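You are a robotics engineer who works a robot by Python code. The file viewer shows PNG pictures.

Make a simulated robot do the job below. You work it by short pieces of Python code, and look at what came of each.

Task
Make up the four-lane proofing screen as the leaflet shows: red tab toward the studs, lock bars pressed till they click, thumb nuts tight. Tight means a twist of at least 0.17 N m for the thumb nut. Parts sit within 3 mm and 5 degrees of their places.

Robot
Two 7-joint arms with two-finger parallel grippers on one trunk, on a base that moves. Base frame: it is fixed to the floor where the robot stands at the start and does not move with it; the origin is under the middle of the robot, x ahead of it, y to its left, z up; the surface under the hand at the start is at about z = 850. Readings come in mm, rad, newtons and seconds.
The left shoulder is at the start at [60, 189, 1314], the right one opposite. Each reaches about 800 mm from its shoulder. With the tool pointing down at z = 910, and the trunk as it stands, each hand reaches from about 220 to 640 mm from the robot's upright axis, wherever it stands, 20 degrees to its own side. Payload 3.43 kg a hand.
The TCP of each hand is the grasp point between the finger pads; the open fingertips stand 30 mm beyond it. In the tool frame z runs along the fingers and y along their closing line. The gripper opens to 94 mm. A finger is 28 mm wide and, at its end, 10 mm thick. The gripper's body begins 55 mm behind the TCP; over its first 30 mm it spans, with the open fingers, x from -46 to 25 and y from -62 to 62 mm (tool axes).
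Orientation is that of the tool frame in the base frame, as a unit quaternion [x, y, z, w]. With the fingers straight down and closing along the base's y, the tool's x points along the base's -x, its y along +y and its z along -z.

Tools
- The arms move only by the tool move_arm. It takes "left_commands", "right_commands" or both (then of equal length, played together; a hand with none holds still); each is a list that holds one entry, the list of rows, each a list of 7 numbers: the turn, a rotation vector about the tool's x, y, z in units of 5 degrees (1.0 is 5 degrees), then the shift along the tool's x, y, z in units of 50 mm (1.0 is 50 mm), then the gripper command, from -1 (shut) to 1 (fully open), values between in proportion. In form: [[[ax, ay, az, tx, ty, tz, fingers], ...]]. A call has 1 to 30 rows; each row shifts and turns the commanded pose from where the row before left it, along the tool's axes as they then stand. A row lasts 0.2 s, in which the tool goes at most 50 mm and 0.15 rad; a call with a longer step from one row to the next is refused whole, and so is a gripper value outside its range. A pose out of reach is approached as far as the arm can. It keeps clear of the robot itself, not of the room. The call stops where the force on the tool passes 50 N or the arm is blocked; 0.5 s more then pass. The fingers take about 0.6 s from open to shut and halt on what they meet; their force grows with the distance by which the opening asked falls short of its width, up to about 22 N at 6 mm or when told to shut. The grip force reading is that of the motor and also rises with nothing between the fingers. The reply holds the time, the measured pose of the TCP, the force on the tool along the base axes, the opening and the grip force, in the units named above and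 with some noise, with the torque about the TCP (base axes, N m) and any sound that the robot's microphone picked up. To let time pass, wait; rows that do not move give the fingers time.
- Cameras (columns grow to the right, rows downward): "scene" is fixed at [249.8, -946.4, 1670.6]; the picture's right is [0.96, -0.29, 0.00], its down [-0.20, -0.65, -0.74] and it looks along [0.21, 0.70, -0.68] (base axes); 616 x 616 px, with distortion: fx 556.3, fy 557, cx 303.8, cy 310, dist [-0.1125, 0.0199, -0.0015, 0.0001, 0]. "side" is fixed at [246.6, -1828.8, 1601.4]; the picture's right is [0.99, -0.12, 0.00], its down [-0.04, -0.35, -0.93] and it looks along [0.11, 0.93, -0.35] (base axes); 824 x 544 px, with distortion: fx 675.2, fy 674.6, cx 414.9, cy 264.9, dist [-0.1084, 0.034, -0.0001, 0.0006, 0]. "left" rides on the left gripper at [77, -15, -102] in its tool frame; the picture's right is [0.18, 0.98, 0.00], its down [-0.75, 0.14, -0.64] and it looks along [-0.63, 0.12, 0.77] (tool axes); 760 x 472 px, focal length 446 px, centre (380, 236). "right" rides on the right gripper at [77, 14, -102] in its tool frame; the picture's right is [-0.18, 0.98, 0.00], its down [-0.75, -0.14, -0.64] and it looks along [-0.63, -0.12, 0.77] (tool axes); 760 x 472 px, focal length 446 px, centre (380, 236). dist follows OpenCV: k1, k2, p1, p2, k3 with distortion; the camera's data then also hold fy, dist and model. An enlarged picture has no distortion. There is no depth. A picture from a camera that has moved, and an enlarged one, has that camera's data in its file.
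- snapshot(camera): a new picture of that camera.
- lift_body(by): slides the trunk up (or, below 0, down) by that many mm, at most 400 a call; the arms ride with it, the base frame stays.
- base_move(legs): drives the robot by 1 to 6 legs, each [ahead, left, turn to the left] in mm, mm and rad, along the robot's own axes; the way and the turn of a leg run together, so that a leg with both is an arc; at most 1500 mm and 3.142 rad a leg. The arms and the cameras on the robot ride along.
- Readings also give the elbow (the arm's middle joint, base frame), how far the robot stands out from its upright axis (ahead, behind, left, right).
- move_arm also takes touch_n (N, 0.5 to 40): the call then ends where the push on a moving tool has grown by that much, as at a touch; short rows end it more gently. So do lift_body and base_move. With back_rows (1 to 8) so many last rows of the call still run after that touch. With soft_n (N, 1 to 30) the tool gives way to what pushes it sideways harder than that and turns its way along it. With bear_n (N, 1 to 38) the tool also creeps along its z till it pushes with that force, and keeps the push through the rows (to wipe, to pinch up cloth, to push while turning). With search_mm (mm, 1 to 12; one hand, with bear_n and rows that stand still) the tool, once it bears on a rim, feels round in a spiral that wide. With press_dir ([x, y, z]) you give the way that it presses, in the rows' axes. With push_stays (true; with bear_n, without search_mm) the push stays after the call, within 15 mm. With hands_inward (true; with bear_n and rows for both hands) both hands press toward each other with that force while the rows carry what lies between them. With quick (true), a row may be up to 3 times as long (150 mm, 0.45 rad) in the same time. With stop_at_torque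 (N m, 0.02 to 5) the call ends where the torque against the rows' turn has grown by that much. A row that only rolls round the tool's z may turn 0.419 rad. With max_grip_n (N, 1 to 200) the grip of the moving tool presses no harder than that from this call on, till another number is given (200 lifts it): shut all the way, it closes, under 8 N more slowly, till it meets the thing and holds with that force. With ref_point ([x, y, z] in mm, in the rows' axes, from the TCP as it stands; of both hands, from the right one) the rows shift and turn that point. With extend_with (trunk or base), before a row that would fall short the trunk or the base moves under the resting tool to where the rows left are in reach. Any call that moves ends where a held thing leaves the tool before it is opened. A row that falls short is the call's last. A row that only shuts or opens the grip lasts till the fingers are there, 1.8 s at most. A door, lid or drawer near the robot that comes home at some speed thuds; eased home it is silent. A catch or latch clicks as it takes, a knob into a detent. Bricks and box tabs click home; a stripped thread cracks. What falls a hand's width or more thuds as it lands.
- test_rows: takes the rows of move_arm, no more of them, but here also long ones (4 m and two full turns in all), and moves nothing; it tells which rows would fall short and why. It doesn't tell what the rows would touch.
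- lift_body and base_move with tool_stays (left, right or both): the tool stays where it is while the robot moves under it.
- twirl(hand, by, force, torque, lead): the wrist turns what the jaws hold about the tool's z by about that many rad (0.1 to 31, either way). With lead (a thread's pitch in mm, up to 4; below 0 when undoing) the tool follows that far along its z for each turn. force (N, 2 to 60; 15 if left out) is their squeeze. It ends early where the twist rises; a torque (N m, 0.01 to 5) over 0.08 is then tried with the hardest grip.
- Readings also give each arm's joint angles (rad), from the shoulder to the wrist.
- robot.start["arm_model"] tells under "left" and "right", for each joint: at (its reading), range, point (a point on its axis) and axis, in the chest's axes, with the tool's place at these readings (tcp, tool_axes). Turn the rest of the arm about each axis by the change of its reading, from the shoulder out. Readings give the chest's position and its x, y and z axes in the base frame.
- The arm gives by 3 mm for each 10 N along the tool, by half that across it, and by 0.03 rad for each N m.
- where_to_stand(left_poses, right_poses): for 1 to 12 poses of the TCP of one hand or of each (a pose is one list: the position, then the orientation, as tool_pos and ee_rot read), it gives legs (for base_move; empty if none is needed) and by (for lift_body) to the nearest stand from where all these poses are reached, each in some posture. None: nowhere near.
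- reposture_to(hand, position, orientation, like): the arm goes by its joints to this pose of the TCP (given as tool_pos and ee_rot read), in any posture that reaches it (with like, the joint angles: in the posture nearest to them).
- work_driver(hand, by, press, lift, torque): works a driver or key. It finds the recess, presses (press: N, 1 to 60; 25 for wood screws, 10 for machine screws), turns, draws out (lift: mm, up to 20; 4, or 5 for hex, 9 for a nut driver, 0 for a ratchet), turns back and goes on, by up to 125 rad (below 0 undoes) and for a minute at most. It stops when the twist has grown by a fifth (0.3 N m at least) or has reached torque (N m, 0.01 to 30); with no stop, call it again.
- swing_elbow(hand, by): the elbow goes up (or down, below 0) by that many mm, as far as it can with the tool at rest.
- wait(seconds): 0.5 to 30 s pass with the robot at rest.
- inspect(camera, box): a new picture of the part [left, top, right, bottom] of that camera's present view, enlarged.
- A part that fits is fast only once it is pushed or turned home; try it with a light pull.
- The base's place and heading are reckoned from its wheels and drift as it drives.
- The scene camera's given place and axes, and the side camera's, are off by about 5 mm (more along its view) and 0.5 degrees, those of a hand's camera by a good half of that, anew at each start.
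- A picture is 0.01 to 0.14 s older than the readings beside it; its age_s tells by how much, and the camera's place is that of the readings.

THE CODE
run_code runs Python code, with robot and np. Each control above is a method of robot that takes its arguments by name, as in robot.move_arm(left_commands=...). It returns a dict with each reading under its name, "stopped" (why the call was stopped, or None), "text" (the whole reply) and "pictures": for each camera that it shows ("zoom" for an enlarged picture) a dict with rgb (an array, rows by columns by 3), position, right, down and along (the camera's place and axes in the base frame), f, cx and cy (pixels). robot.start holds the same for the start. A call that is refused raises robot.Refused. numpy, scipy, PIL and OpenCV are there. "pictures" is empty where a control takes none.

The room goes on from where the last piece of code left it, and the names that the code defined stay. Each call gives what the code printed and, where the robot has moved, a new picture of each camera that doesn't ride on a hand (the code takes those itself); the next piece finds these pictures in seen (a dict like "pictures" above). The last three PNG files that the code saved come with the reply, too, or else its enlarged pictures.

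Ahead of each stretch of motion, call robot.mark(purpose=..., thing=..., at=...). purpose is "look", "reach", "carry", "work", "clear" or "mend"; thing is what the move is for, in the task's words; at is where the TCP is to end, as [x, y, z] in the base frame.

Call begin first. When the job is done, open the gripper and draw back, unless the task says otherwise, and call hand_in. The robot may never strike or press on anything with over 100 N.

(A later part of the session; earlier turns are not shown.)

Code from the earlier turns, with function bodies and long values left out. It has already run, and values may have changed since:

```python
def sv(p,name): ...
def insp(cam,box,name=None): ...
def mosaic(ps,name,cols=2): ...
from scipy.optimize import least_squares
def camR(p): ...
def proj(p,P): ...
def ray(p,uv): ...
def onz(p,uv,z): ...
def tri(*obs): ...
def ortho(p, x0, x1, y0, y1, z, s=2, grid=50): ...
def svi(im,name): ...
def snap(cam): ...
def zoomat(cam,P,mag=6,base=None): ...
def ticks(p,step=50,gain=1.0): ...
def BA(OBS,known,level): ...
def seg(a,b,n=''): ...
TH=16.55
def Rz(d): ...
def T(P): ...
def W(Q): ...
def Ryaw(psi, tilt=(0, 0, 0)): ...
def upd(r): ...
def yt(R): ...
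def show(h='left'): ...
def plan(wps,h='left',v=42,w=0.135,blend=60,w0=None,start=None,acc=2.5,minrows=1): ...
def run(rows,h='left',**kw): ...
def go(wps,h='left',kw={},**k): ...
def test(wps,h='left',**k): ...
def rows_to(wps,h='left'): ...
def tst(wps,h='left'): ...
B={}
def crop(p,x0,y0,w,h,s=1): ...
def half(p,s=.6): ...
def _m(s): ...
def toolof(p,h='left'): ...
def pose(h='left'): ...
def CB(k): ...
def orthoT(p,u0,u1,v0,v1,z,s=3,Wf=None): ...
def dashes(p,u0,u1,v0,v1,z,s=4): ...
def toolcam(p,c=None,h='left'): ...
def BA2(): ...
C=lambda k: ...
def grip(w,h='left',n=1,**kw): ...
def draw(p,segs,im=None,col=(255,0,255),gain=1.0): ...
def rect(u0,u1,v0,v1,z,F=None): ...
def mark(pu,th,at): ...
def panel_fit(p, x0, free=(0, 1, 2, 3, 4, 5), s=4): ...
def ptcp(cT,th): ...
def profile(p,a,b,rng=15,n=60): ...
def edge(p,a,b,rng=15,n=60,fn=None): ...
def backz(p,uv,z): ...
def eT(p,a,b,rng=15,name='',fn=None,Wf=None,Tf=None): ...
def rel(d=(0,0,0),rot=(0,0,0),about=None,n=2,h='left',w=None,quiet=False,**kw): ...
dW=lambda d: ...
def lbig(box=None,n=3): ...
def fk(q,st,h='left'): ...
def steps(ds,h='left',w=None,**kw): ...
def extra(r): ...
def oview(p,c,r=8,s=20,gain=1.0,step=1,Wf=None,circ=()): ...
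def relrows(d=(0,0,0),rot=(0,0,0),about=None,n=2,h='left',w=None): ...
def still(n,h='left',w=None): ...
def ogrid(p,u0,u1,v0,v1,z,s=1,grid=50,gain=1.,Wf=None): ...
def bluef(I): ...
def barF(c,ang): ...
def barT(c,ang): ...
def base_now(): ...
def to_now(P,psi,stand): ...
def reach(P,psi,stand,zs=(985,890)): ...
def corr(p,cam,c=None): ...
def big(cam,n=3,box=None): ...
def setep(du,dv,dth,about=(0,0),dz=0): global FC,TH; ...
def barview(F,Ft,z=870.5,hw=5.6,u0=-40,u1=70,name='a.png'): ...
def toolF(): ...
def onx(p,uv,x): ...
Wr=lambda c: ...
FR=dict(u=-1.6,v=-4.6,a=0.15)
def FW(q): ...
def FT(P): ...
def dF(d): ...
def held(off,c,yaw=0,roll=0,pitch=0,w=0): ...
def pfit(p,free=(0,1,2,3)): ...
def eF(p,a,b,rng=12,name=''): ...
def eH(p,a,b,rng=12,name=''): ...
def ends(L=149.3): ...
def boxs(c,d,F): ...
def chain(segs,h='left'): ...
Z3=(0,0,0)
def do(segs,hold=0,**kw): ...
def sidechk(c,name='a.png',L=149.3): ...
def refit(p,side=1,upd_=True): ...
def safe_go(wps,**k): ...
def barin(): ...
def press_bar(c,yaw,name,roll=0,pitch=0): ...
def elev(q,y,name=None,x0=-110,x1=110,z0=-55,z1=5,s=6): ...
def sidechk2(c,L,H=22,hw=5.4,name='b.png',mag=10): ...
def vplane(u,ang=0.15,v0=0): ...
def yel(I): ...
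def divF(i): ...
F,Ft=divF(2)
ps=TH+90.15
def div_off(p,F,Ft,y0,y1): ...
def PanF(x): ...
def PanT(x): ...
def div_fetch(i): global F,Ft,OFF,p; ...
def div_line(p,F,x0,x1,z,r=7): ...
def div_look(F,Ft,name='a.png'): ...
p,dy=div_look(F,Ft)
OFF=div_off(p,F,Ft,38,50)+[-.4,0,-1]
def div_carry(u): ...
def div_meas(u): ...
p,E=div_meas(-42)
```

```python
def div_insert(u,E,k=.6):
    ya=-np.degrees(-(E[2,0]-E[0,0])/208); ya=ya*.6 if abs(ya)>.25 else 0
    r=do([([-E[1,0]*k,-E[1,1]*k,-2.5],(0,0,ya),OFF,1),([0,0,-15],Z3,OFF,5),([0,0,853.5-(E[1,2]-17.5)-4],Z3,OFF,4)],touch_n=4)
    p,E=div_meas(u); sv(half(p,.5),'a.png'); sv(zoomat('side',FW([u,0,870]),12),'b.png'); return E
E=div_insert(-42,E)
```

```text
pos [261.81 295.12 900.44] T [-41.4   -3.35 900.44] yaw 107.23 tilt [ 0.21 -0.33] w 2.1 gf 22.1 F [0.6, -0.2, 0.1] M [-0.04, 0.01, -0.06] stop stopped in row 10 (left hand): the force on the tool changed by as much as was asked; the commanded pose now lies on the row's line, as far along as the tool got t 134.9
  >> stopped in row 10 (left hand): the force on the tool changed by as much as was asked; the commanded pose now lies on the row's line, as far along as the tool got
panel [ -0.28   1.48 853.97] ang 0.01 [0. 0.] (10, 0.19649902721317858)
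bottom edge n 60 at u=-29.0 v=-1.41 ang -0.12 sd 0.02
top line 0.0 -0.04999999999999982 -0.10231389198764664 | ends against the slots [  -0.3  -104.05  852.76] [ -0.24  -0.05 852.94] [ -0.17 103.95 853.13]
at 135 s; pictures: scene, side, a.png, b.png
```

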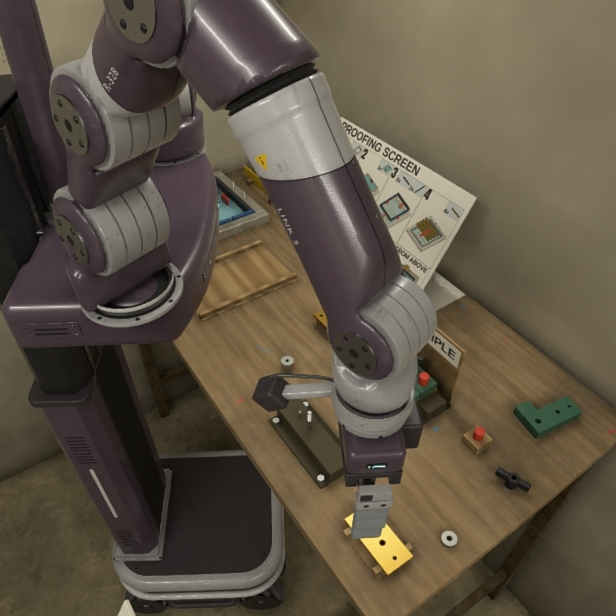

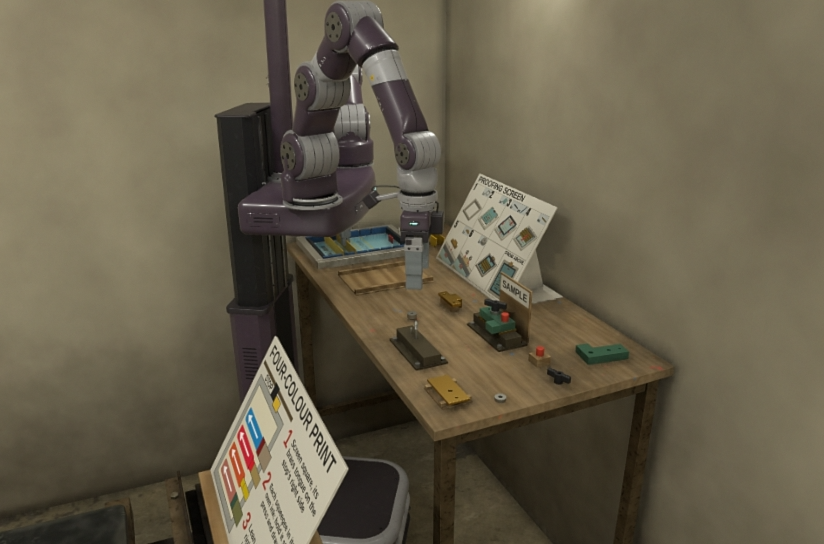

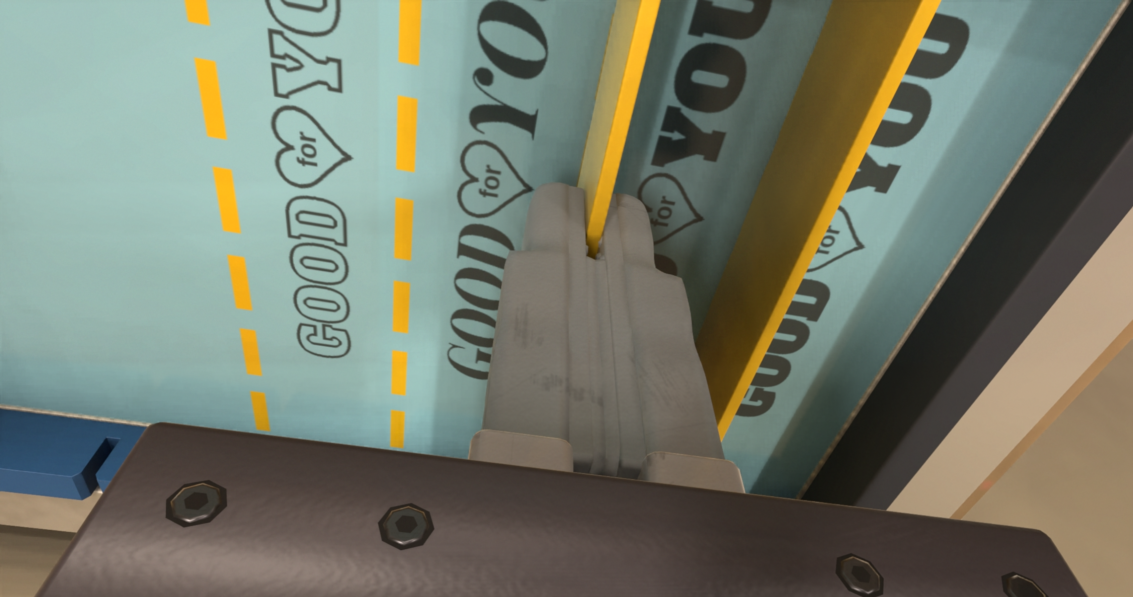

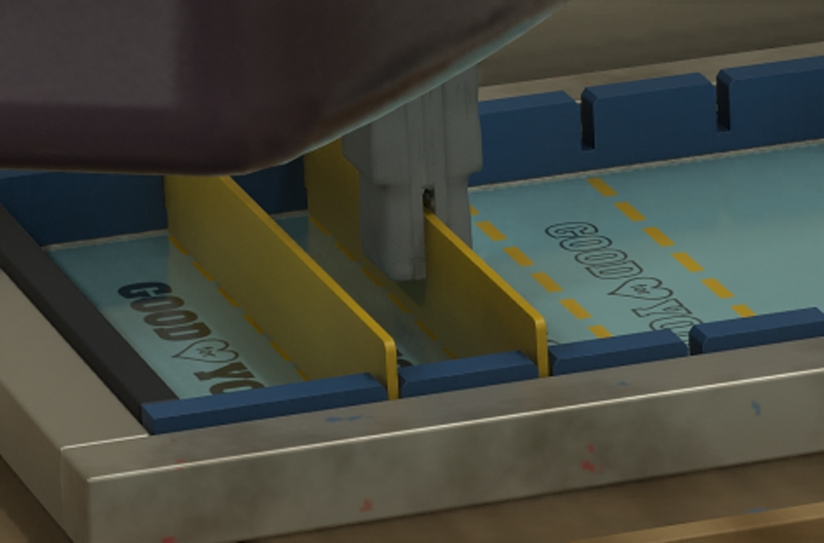

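```python
def div_fetch(i):
    global F,Ft,OFF,p
    F,Ft=divF(i)
    mark('clear','yellow divider',pose()[0]+[0,0,45]); r=run(still(1,w=15))
    mark('reach','yellow divider',F([0,0,900])); P,R=pose()
    r=safe_go([(P+[0,0,48],ps,15),(F([0.5,-.8,950]),ps,15),(F([0.5,-.8,927]),ps,15)],v=44,blend=18)
    p,dy=div_look(F,Ft)
    if abs(dy)>3.5: raise Exception('moved')
    t=Ft(pose()[0]); r=steps([dW([(t[1]-dy)*.6,0,-7]),[0,0,-12],[0,0,899.5-t[2]+19]])
    p,dy=div_look(F,Ft); off=Ft(pose()[0])[1]-dy
    if abs(off)>4: raise Exception('off')
    r=run((chain([([off*.5,0,0],Z3,Z3,1)]) if abs(off)>1.3 else [])+still(1,w=0)); show()
    p,dy=div_look(F,Ft); sv(half(p,.5),'b.png')
FR.update(u=0.4,v=-2.9)
div_fetch(1); OFF=div_off(p,F,Ft,14,22)+[-.4,0,-.5]; print(OFF)
```

```text
pos [555.86 377.97 928.05] T [264.03  -9.83 928.05] yaw 106.86 tilt [0.16 0.39] w 15.0 gf 0.2 F [-0.4, 0.0, -0.5] M [0.03, -0.02, 0.01] stop None t 139.2
  rows 11 err [-0.4   0.71  1.05]
tcp [  1.3   -0.63 928.05] divider line 0.45
pos [556.3  376.85 899.75] T [264.13 -11.03 899.75] yaw 106.88 tilt [0.1  0.35] w 15.0 gf 0.0 F [0.5, -1.2, -0.2] M [0.05, 0.02, -0.03] stop None t 140.3
  moved [  0.45  -1.12 -28.3 ]
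tcp [  0.1   -0.73 899.75] divider line -0.05
pos [555.66 378.07 899.15] T [263.87  -9.67 899.15] yaw 106.86 tilt [0.16 0.39] w 2.0 gf 22.3 F [-0.1, -0.8, 0.5] M [0.02, 0.02, -0.02] stop None t 140.8
tcp [  1.45  -0.47 899.15] divider line -0.25
right block none
[ -1.65   0.   -46.15]
at 141 s; pictures: scene, side, a.png, b.png
```

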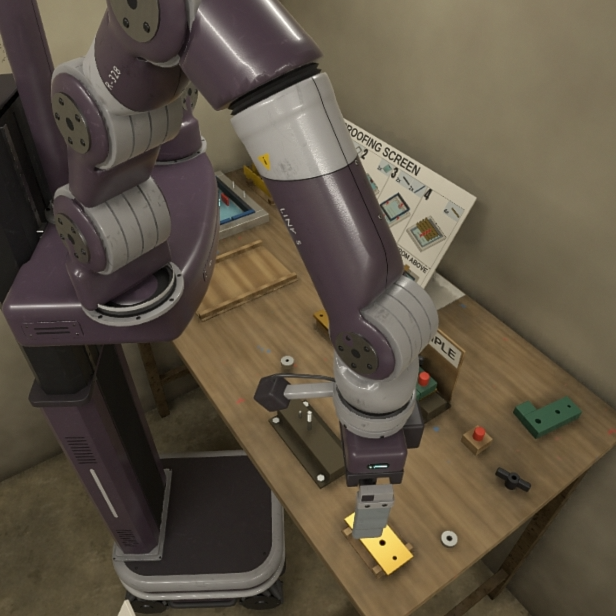

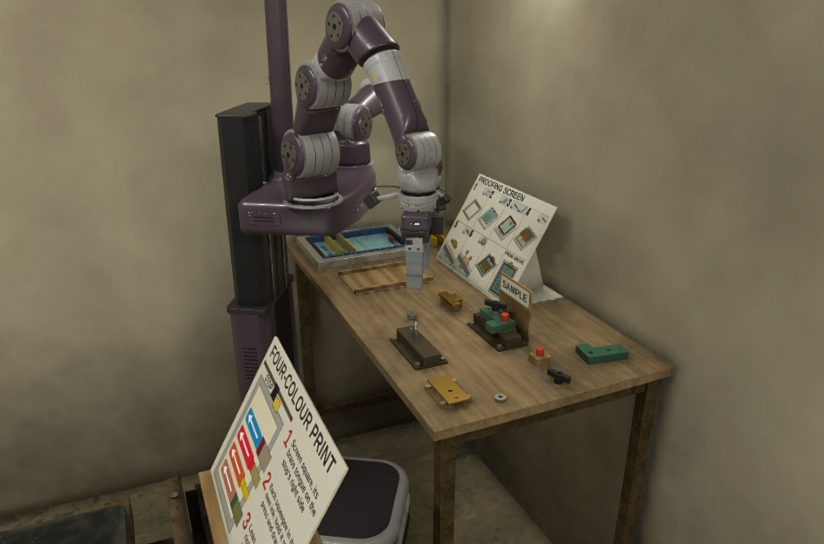

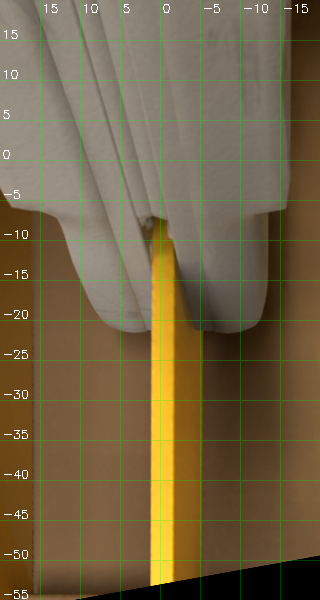

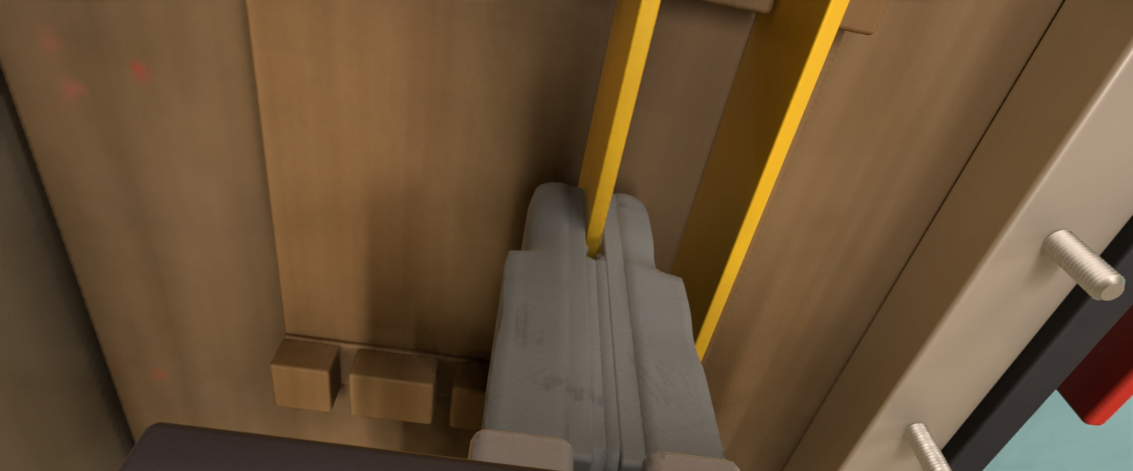

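```python
e=eT(p,[-51,20,864.7],[-51,24,864.7],12,'right block',Wf=F,Tf=Ft)
OFF[0]=Ft(backz(p,e,864.7))[:,0].mean()+52.2-Ft(pose()[0])[0]-.4; print(OFF)
assert abs(OFF[0])<2
r=div_carry(0); B['l20']=big('left'); p=CB('l20'); sv(half(p,.5),'a.png')
svi(ogrid(p,852,880,25,135,98.8,12,2,1.6,lambda c:FW(np.stack([c[...,1],c[...,2],c[...,0]],-1))),'b.png')
p,E=div_meas(0)
```

```text
right block n 5 at v=24.0 u=-50.13 ang 2.03 sd 0.00
[  0.22   0.   -46.15]
pos [302.84 307.44 927.14] T [  1.44  -3.52 927.14] yaw 107.33 tilt [-0.13 -0.3 ] w 2.0 gf 21.6 F [0.7, 0.2, -1.3] M [0.0, 0.0, 0.02] stop None t 144.0
  rows 11 err [ 0.63 -0.23 -1.  ]
panel [  0.87   0.79 854.42] ang -0.08 [0. 0.] (5, 0.029460112541983108)
bottom edge n 53 at u=-28.8 v=-1.61 ang -0.20 sd 0.06
top line -0.09999999999999964 -0.09999999999999964 0.0 | ends against the slots [   0.01 -105.37  880.47] [ -0.12  -1.37 880.08] [ -0.25 102.63 879.68]
at 144 s; pictures: scene, side, a.png, b.png
```

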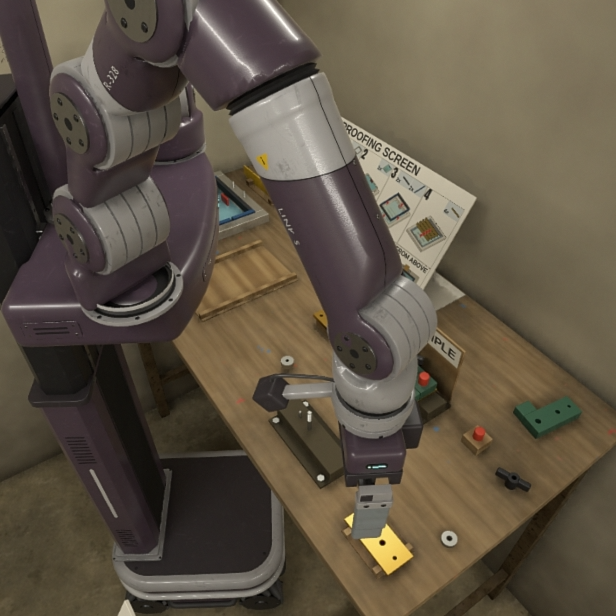

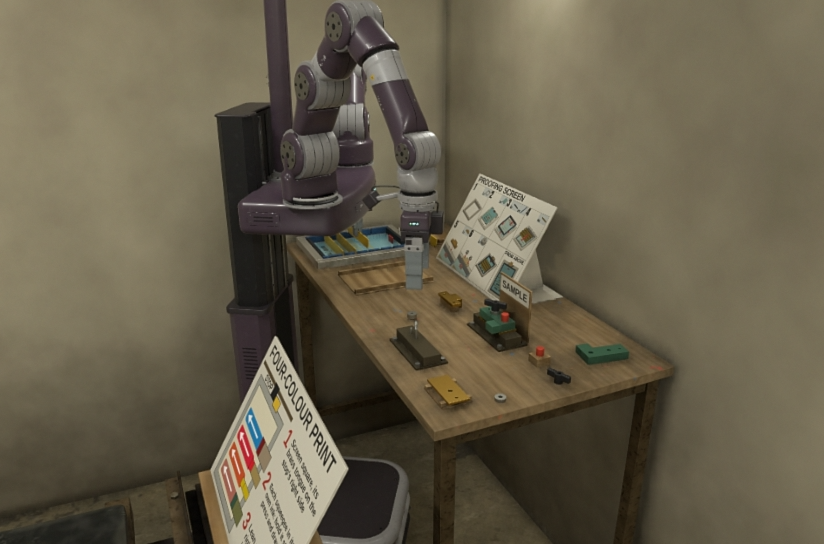

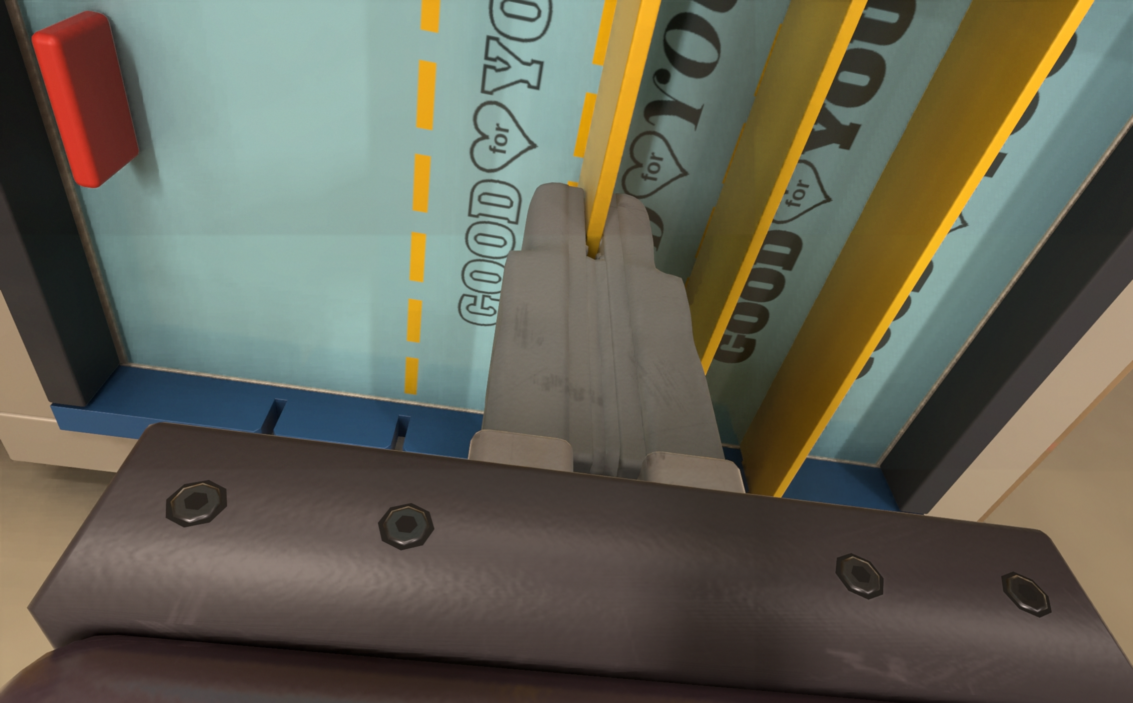

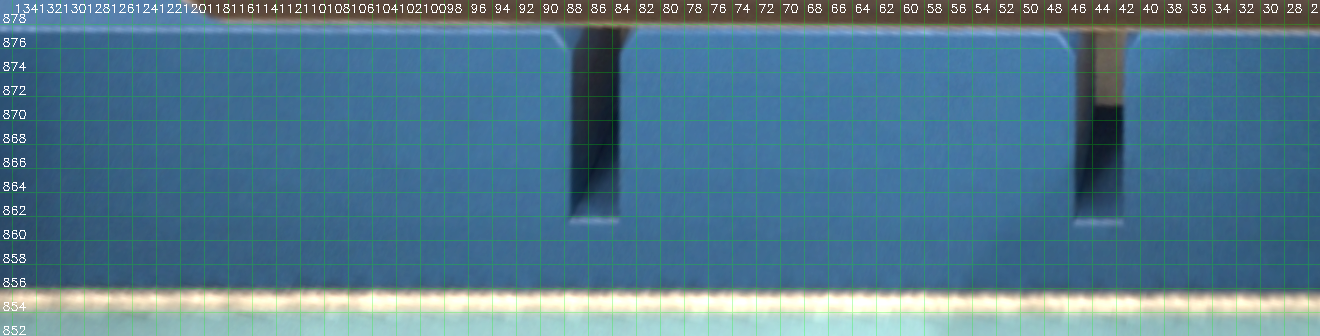

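```python
x20=pfit(CB('l20'))
E=div_insert(0,E)
```

```text
panel [  0.86   0.74 854.49] ang -0.07 [0. 0.] (5, 0.01659546145828017)
pos [302.98 307.   900.93] T [  1.44  -3.99 900.93] yaw 107.35 tilt [-0.15 -0.28] w 2.0 gf 22.3 F [-1.3, -0.7, -0.6] M [0.0, 0.05, -0.01] stop stopped in row 10 (left hand): the force on the tool changed by as much as was asked; the commanded pose now lies on the row's line, as far along as the tool got t 146.6
  >> stopped in row 10 (left hand): the force on the tool changed by as much as was asked; the commanded pose now lies on the row's line, as far along as the tool got
panel [  0.18  -0.01 853.92] ang 0.00 [0. 0.] (5, 0.017420000704873928)
bottom edge n 60 at u=-29.0 v=-1.45 ang -0.17 sd 0.01
top line -0.04999999999999982 -0.09999999999999964 -0.10231389198764664 | ends against the slots [   0.44 -105.06  854.79] [  0.37  -1.06 854.37] [  0.31 102.94 853.95]
at 147 s; pictures: scene, side, a.png, b.png
```

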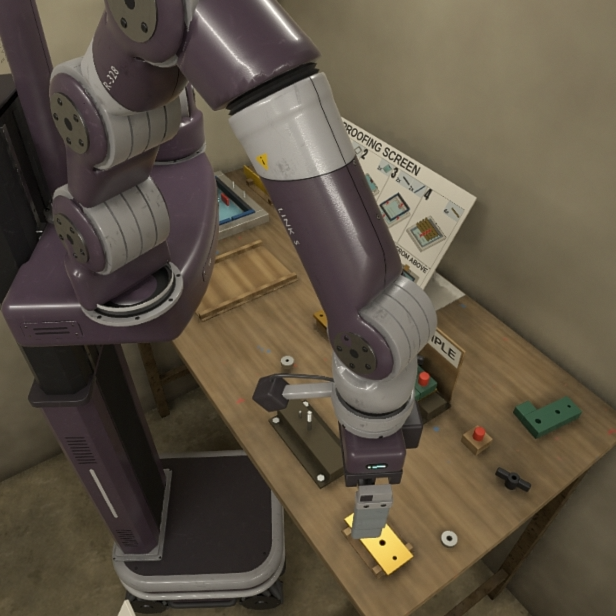

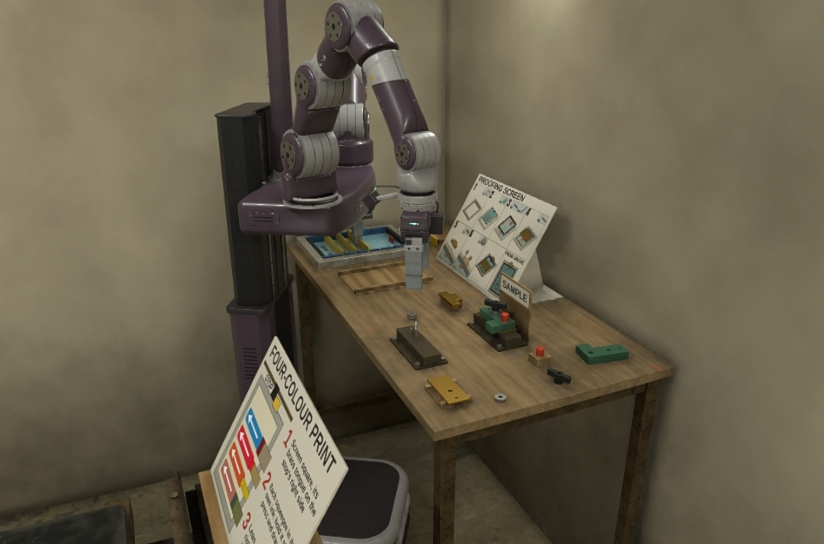

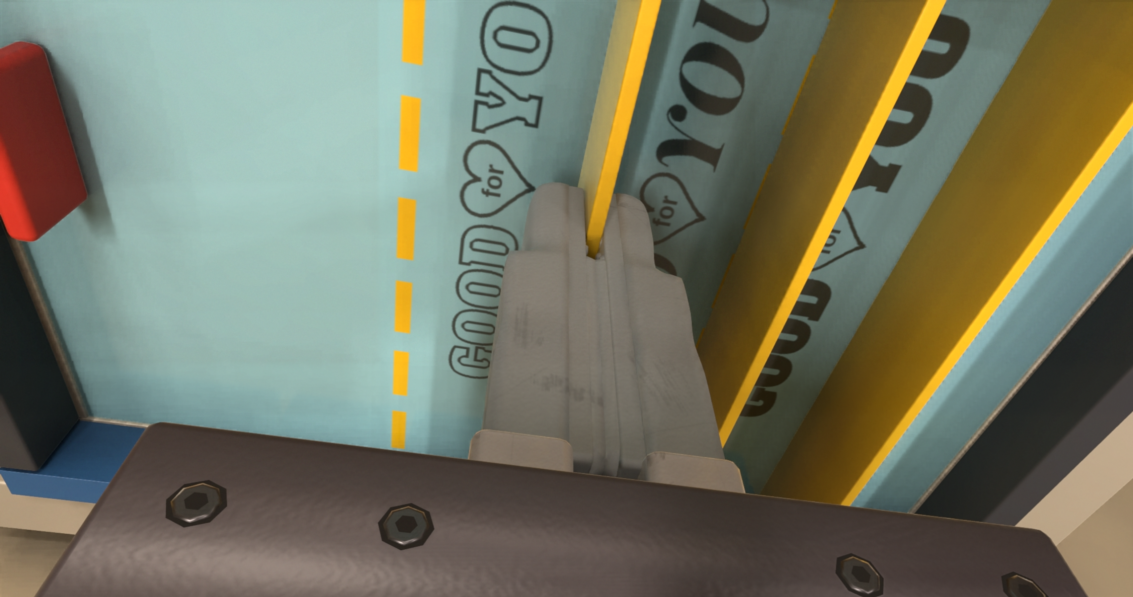

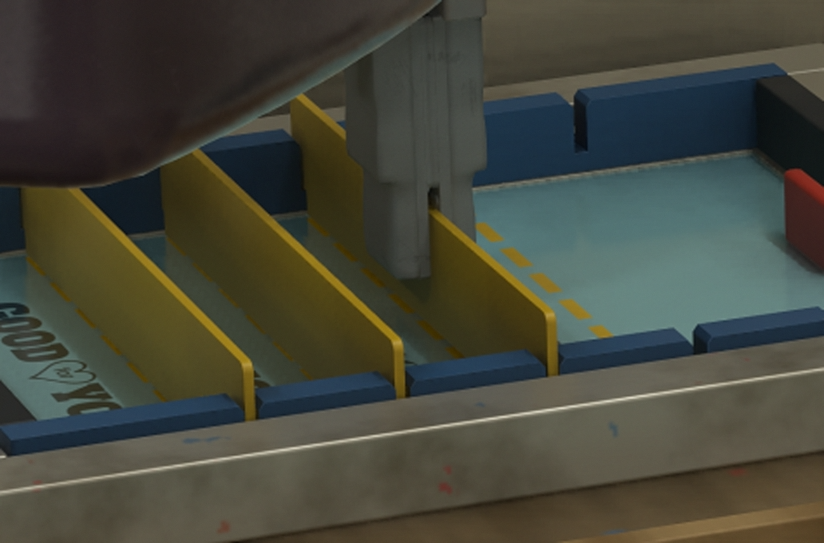

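```python
FR.update(u=0.7,v=-2.5)
div_fetch(0); pg=p
e=eT(p,[68,-42,864.7],[68,-34,864.7],16,'left block far edge',Wf=F,Tf=Ft)
OFF=np.array([Ft(backz(p,e,864.7))[:,0].mean()-68.1-Ft(pose()[0])[0],0,853.2-pose()[0][2]]); print(OFF)
svi(ogrid(p,-60,90,-100,30,864.7,5,10,1.5,F),'c.png')
```

```text
pos [528.89 369.72 928.93] T [235.83  -9.85 928.93] yaw 106.87 tilt [0.08 0.2 ] w 14.8 gf 0.1 F [-0.7, -0.7, -0.3] M [-0.01, -0.01, 0.0] stop None t 150.3
  rows 10 err [-0.6   0.7   1.93]
tcp [  1.35  -0.43 928.93] divider line 0.35
pos [530.25 368.55 897.49] T [236.79 -11.37 897.49] yaw 106.86 tilt [0.04 0.23] w 14.8 gf 0.2 F [1.1, -0.8, -0.1] M [0.03, -0.02, -0.01] stop None t 151.3
  moved [  1.36  -1.17 -31.43]
tcp [ -0.17  -1.39 897.49] divider line -0.75
pos [529.8  368.33 897.9 ] T [236.29 -11.45 897.9 ] yaw 106.87 tilt [0.03 0.25] w 2.0 gf 22.5 F [-0.8, -0.1, 0.2] M [-0.04, 0.03, 0.03] stop None t 151.9
tcp [ -0.25  -0.89 897.9 ] divider line -0.55
left block far edge n 60 at v=-38.1 u=69.87 ang 1.45 sd 0.11
[  2.03   0.   -44.7 ]
at 152 s; pictures: scene, side, a.png, b.png, c.png
```

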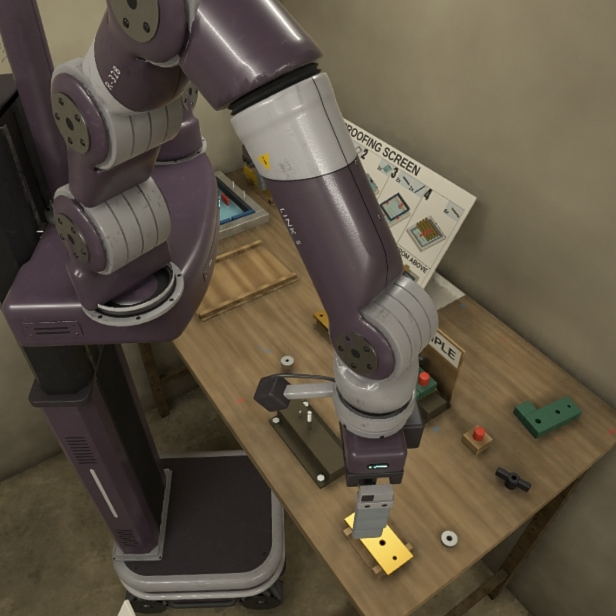

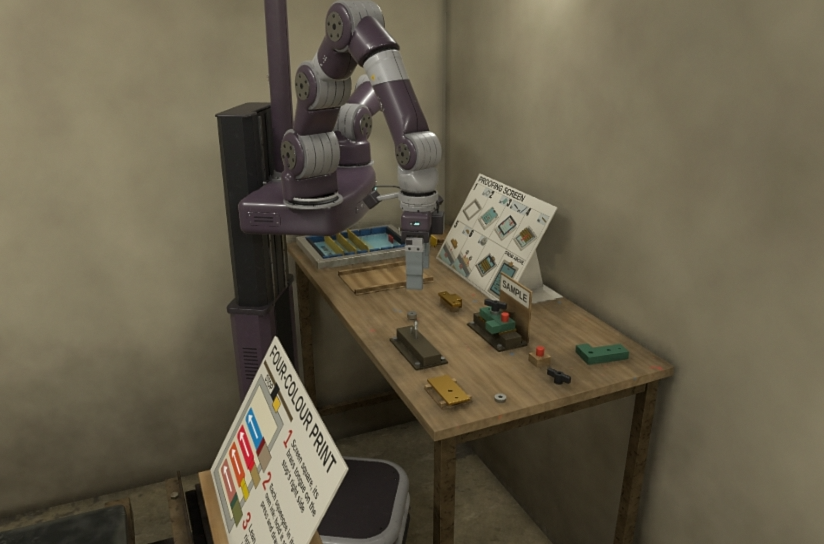

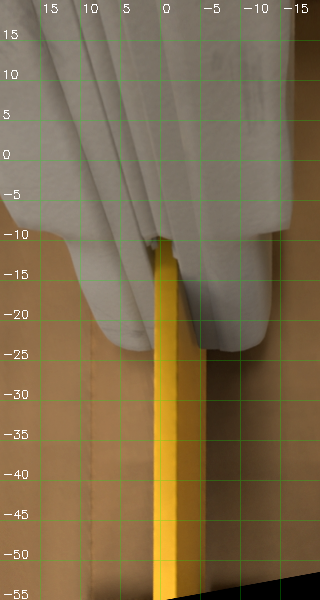

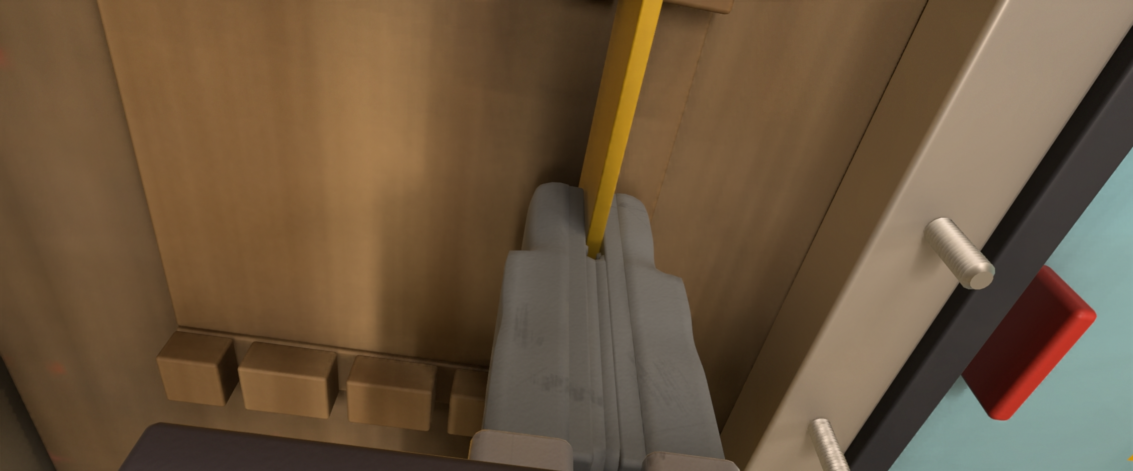

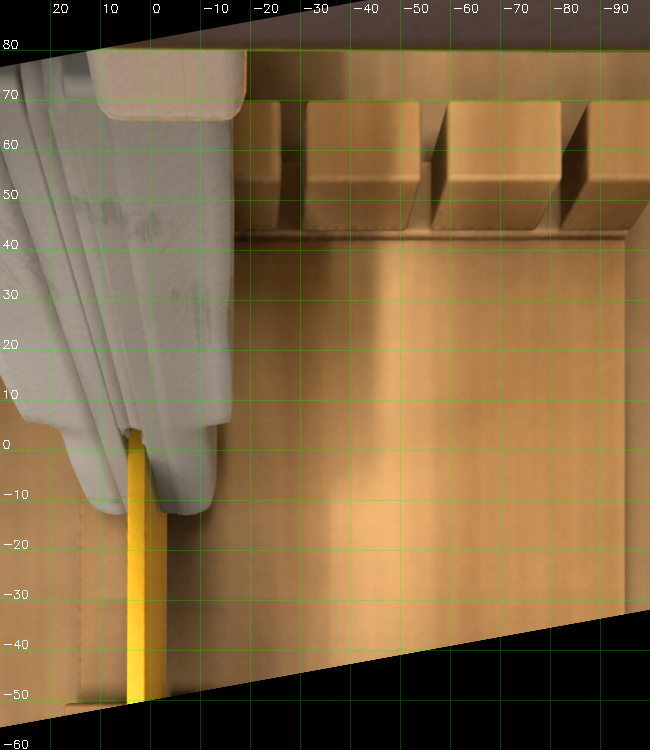

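```python
OFF=np.array([1.25,0,-44.4])
r=div_carry(42); B['l21']=big('left'); p=CB('l21'); sv(half(p,.5),'a.png')
SEG={'foot':([75,99.1,854],[125,99.1,854],7),'blackfoot':([138.7,10,854],[138.7,85,854],6),'blacktop':([139,10,876],[139,85,876],6),'slotL':([86.8,99,862],[86.8,99,872],6),'slotR':([82.7,99,862],[82.7,99,869],6),'outer':([175,30,873],[175,110,873],10)}
def seg_obs(p,x,S=SEG): return {k:edge(p,PanF(x)(a),PanF(x)(b),r) for k,(a,b,r) in S.items()}
def seg_res(p,x,O,S=SEG):
    out={}
    for k,e in O.items():
        if e is None: continue
        a,b=proj(p,PanF(x)(S[k][0])),proj(p,PanF(x)(S[k][1])); d=(b-a)/np.linalg.norm(b-a); out[k]=(e-a)@[-d[1],d[0]]
    return out
q=CB('l20'); ref={k:v.mean() for k,v in seg_res(q,x20,seg_obs(q,x20)).items()}; print(ref)
def efit(p):
    x=np.r_[FW([0,0,853.5]),TH+FR['a']+180,0,0]; x0=x.copy()
    for it in range(2):
        O=seg_obs(p,x)
        f=lambda y: np.concatenate([(v-ref[k])/np.sqrt(len(v))/.5 for k,v in seg_res(p,np.r_[y,0,0],O).items() if k in ref]+[(y-x0[:4])/[1.5,1.5,.7,.15]])
        s=least_squares(f,x[:4]); x[:4]=s.x
    print('frame',FT(x[:3]),x[3]-x0[3],{k:round(float(v.mean()-ref.get(k,0)),2) for k,v in seg_res(p,x,O).items()}); return x
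pfit0=pfit; pfit=efit
p,E=div_meas(42)
svi(ogrid(p,852,880,65,155,98.8,12,2,1.6,lambda c:FW(np.stack([c[...,1],c[...,2],c[...,0]],-1))),'b.png')
```

```text
pos [341.11 319.4  924.79] T [ 41.53  -3.24 924.79] yaw 107.38 tilt [ 0.03 -0.38] w 2.0 gf 22.1 F [-0.6, -1.3, -0.1] M [0.01, -0.01, -0.01] stop None t 154.2
  rows 9 err [-1.71 -0.14 -1.61]
{'foot': np.float64(0.39684931446488075), 'blackfoot': np.float64(-2.5219561321700312), 'blacktop': np.float64(0.13492913977702664), 'slotL': np.float64(-0.271556291934872), 'slotR': np.float64(0.6817944535286989)}
frame [ -0.66  -0.16 855.1 ] 0.020409408017201258 {'foot': 0.06, 'blackfoot': -0.68, 'blacktop': 0.83, 'slotL': -0.13, 'slotR': -0.1, 'outer': -2.95}
bottom edge n 60 at u=-29.0 v=-1.58 ang -0.21 sd 0.08
top line -0.09999999999999964 -0.15000000000000036 -0.10231389198764845 | ends against the slots [  -0.73 -103.55  878.95] [ -0.75   0.45 878.8 ] [ -0.78 104.45 878.65]
at 154 s; pictures: scene, side, a.png, b.png
```

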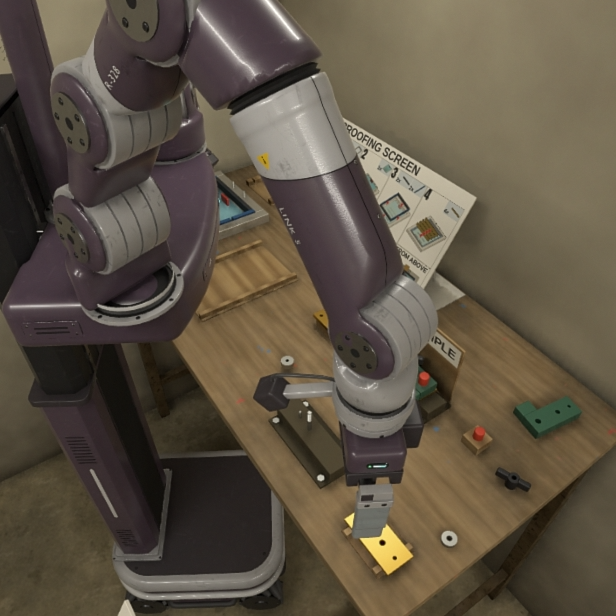

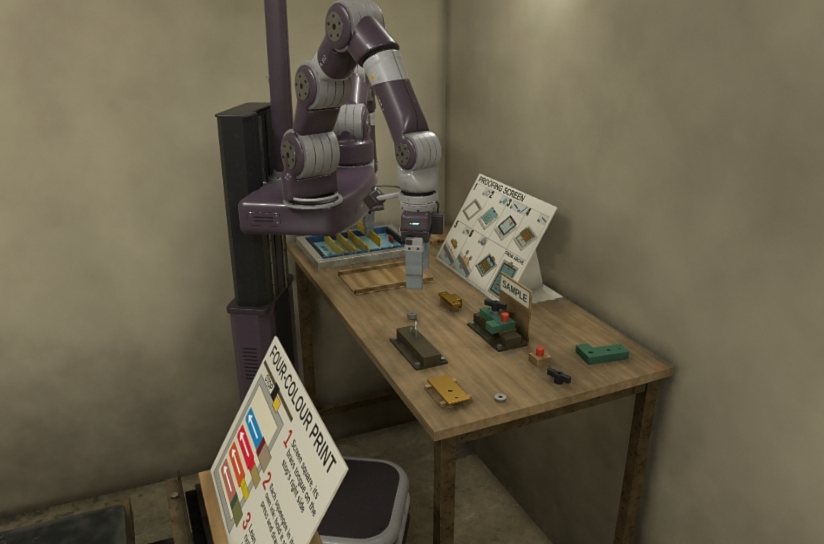

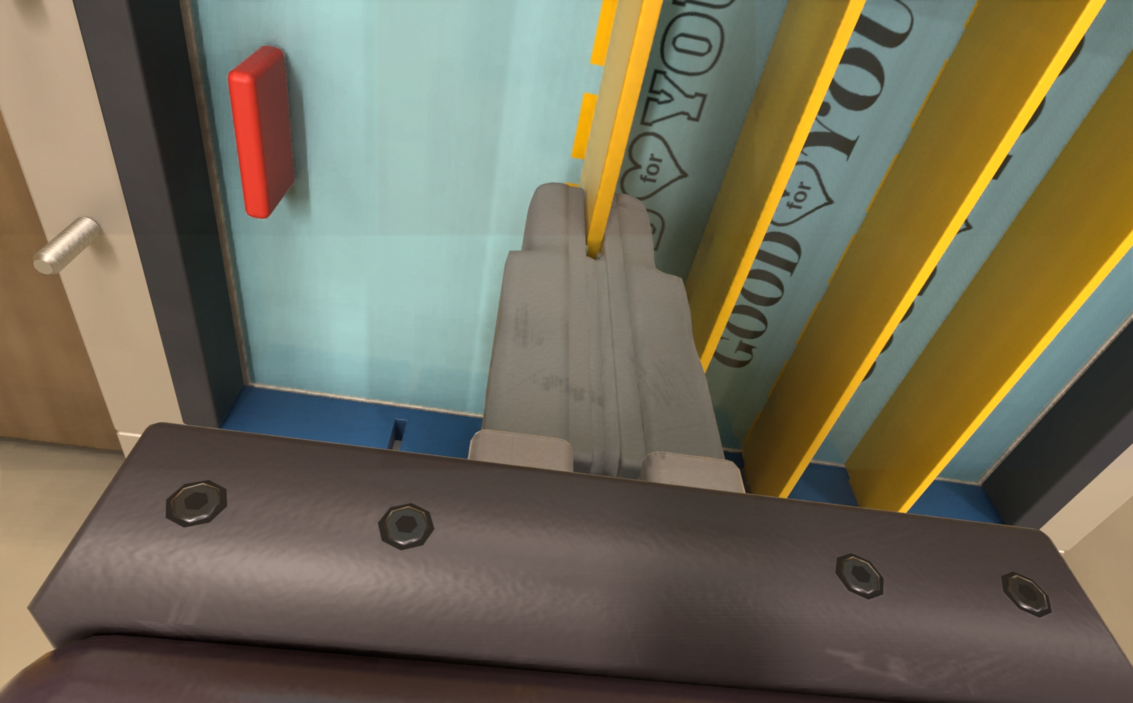

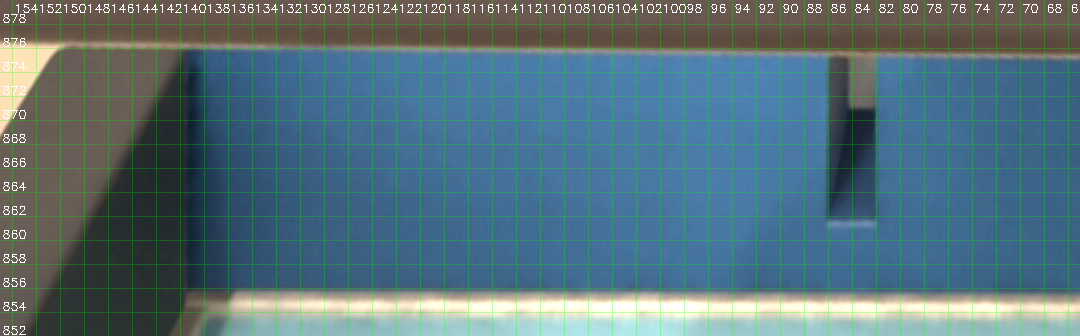

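```python
r=do([([0.5,0,-2.5],Z3,OFF,1),([0,0,-15],Z3,OFF,5),([0,0,-12.5],Z3,OFF,4)],touch_n=4); ends(96.8)
B['l22']=big('left'); sv(half(B['l22'],.5),'a.png'); sv(zoomat('side',FW([0,0,870]),10),'b.png')
pfit=pfit0
# the tongue, from earlier pictures
def tplane(v): return lambda c: W(np.stack([c[...,1],c[...,2]+v,c[...,0]],-1))
def uplane(u): return lambda c: W(np.stack([c[...,2]+u,c[...,1],c[...,0]],-1))
ims=[ogrid(CB(k),45,115,-605,-495,877,6,5,1.2) for k in('l14','l9','s0','d0')]+[ogrid(CB('d0'),845,885,20,130,0,6,5,1.5,tplane(v)) for v in(-595,-571)]
mosaic(ims,'c.png')
```

```text
pos [343.84 320.17 899.99] T [ 44.37  -3.31 899.99] yaw 107.22 tilt [ 0.18 -0.35] w 2.0 gf 21.8 F [-1.0, -0.6, -0.5] M [0.02, 0.02, -0.03] stop stopped in row 10 (left hand): the force on the tool changed by as much as was asked; the commanded pose now lies on the row's line, as far along as the tool got t 156.8
  >> stopped in row 10 (left hand): the force on the tool changed by as much as was asked; the commanded pose now lies on the row's line, as far along as the tool got
held ends [ 44.1  -96.45 855.49] [ 43.97   0.35 855.6 ] [ 43.83  97.15 855.71] tip z 870.0
at 157 s; pictures: scene, side, a.png, b.png, c.png
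```

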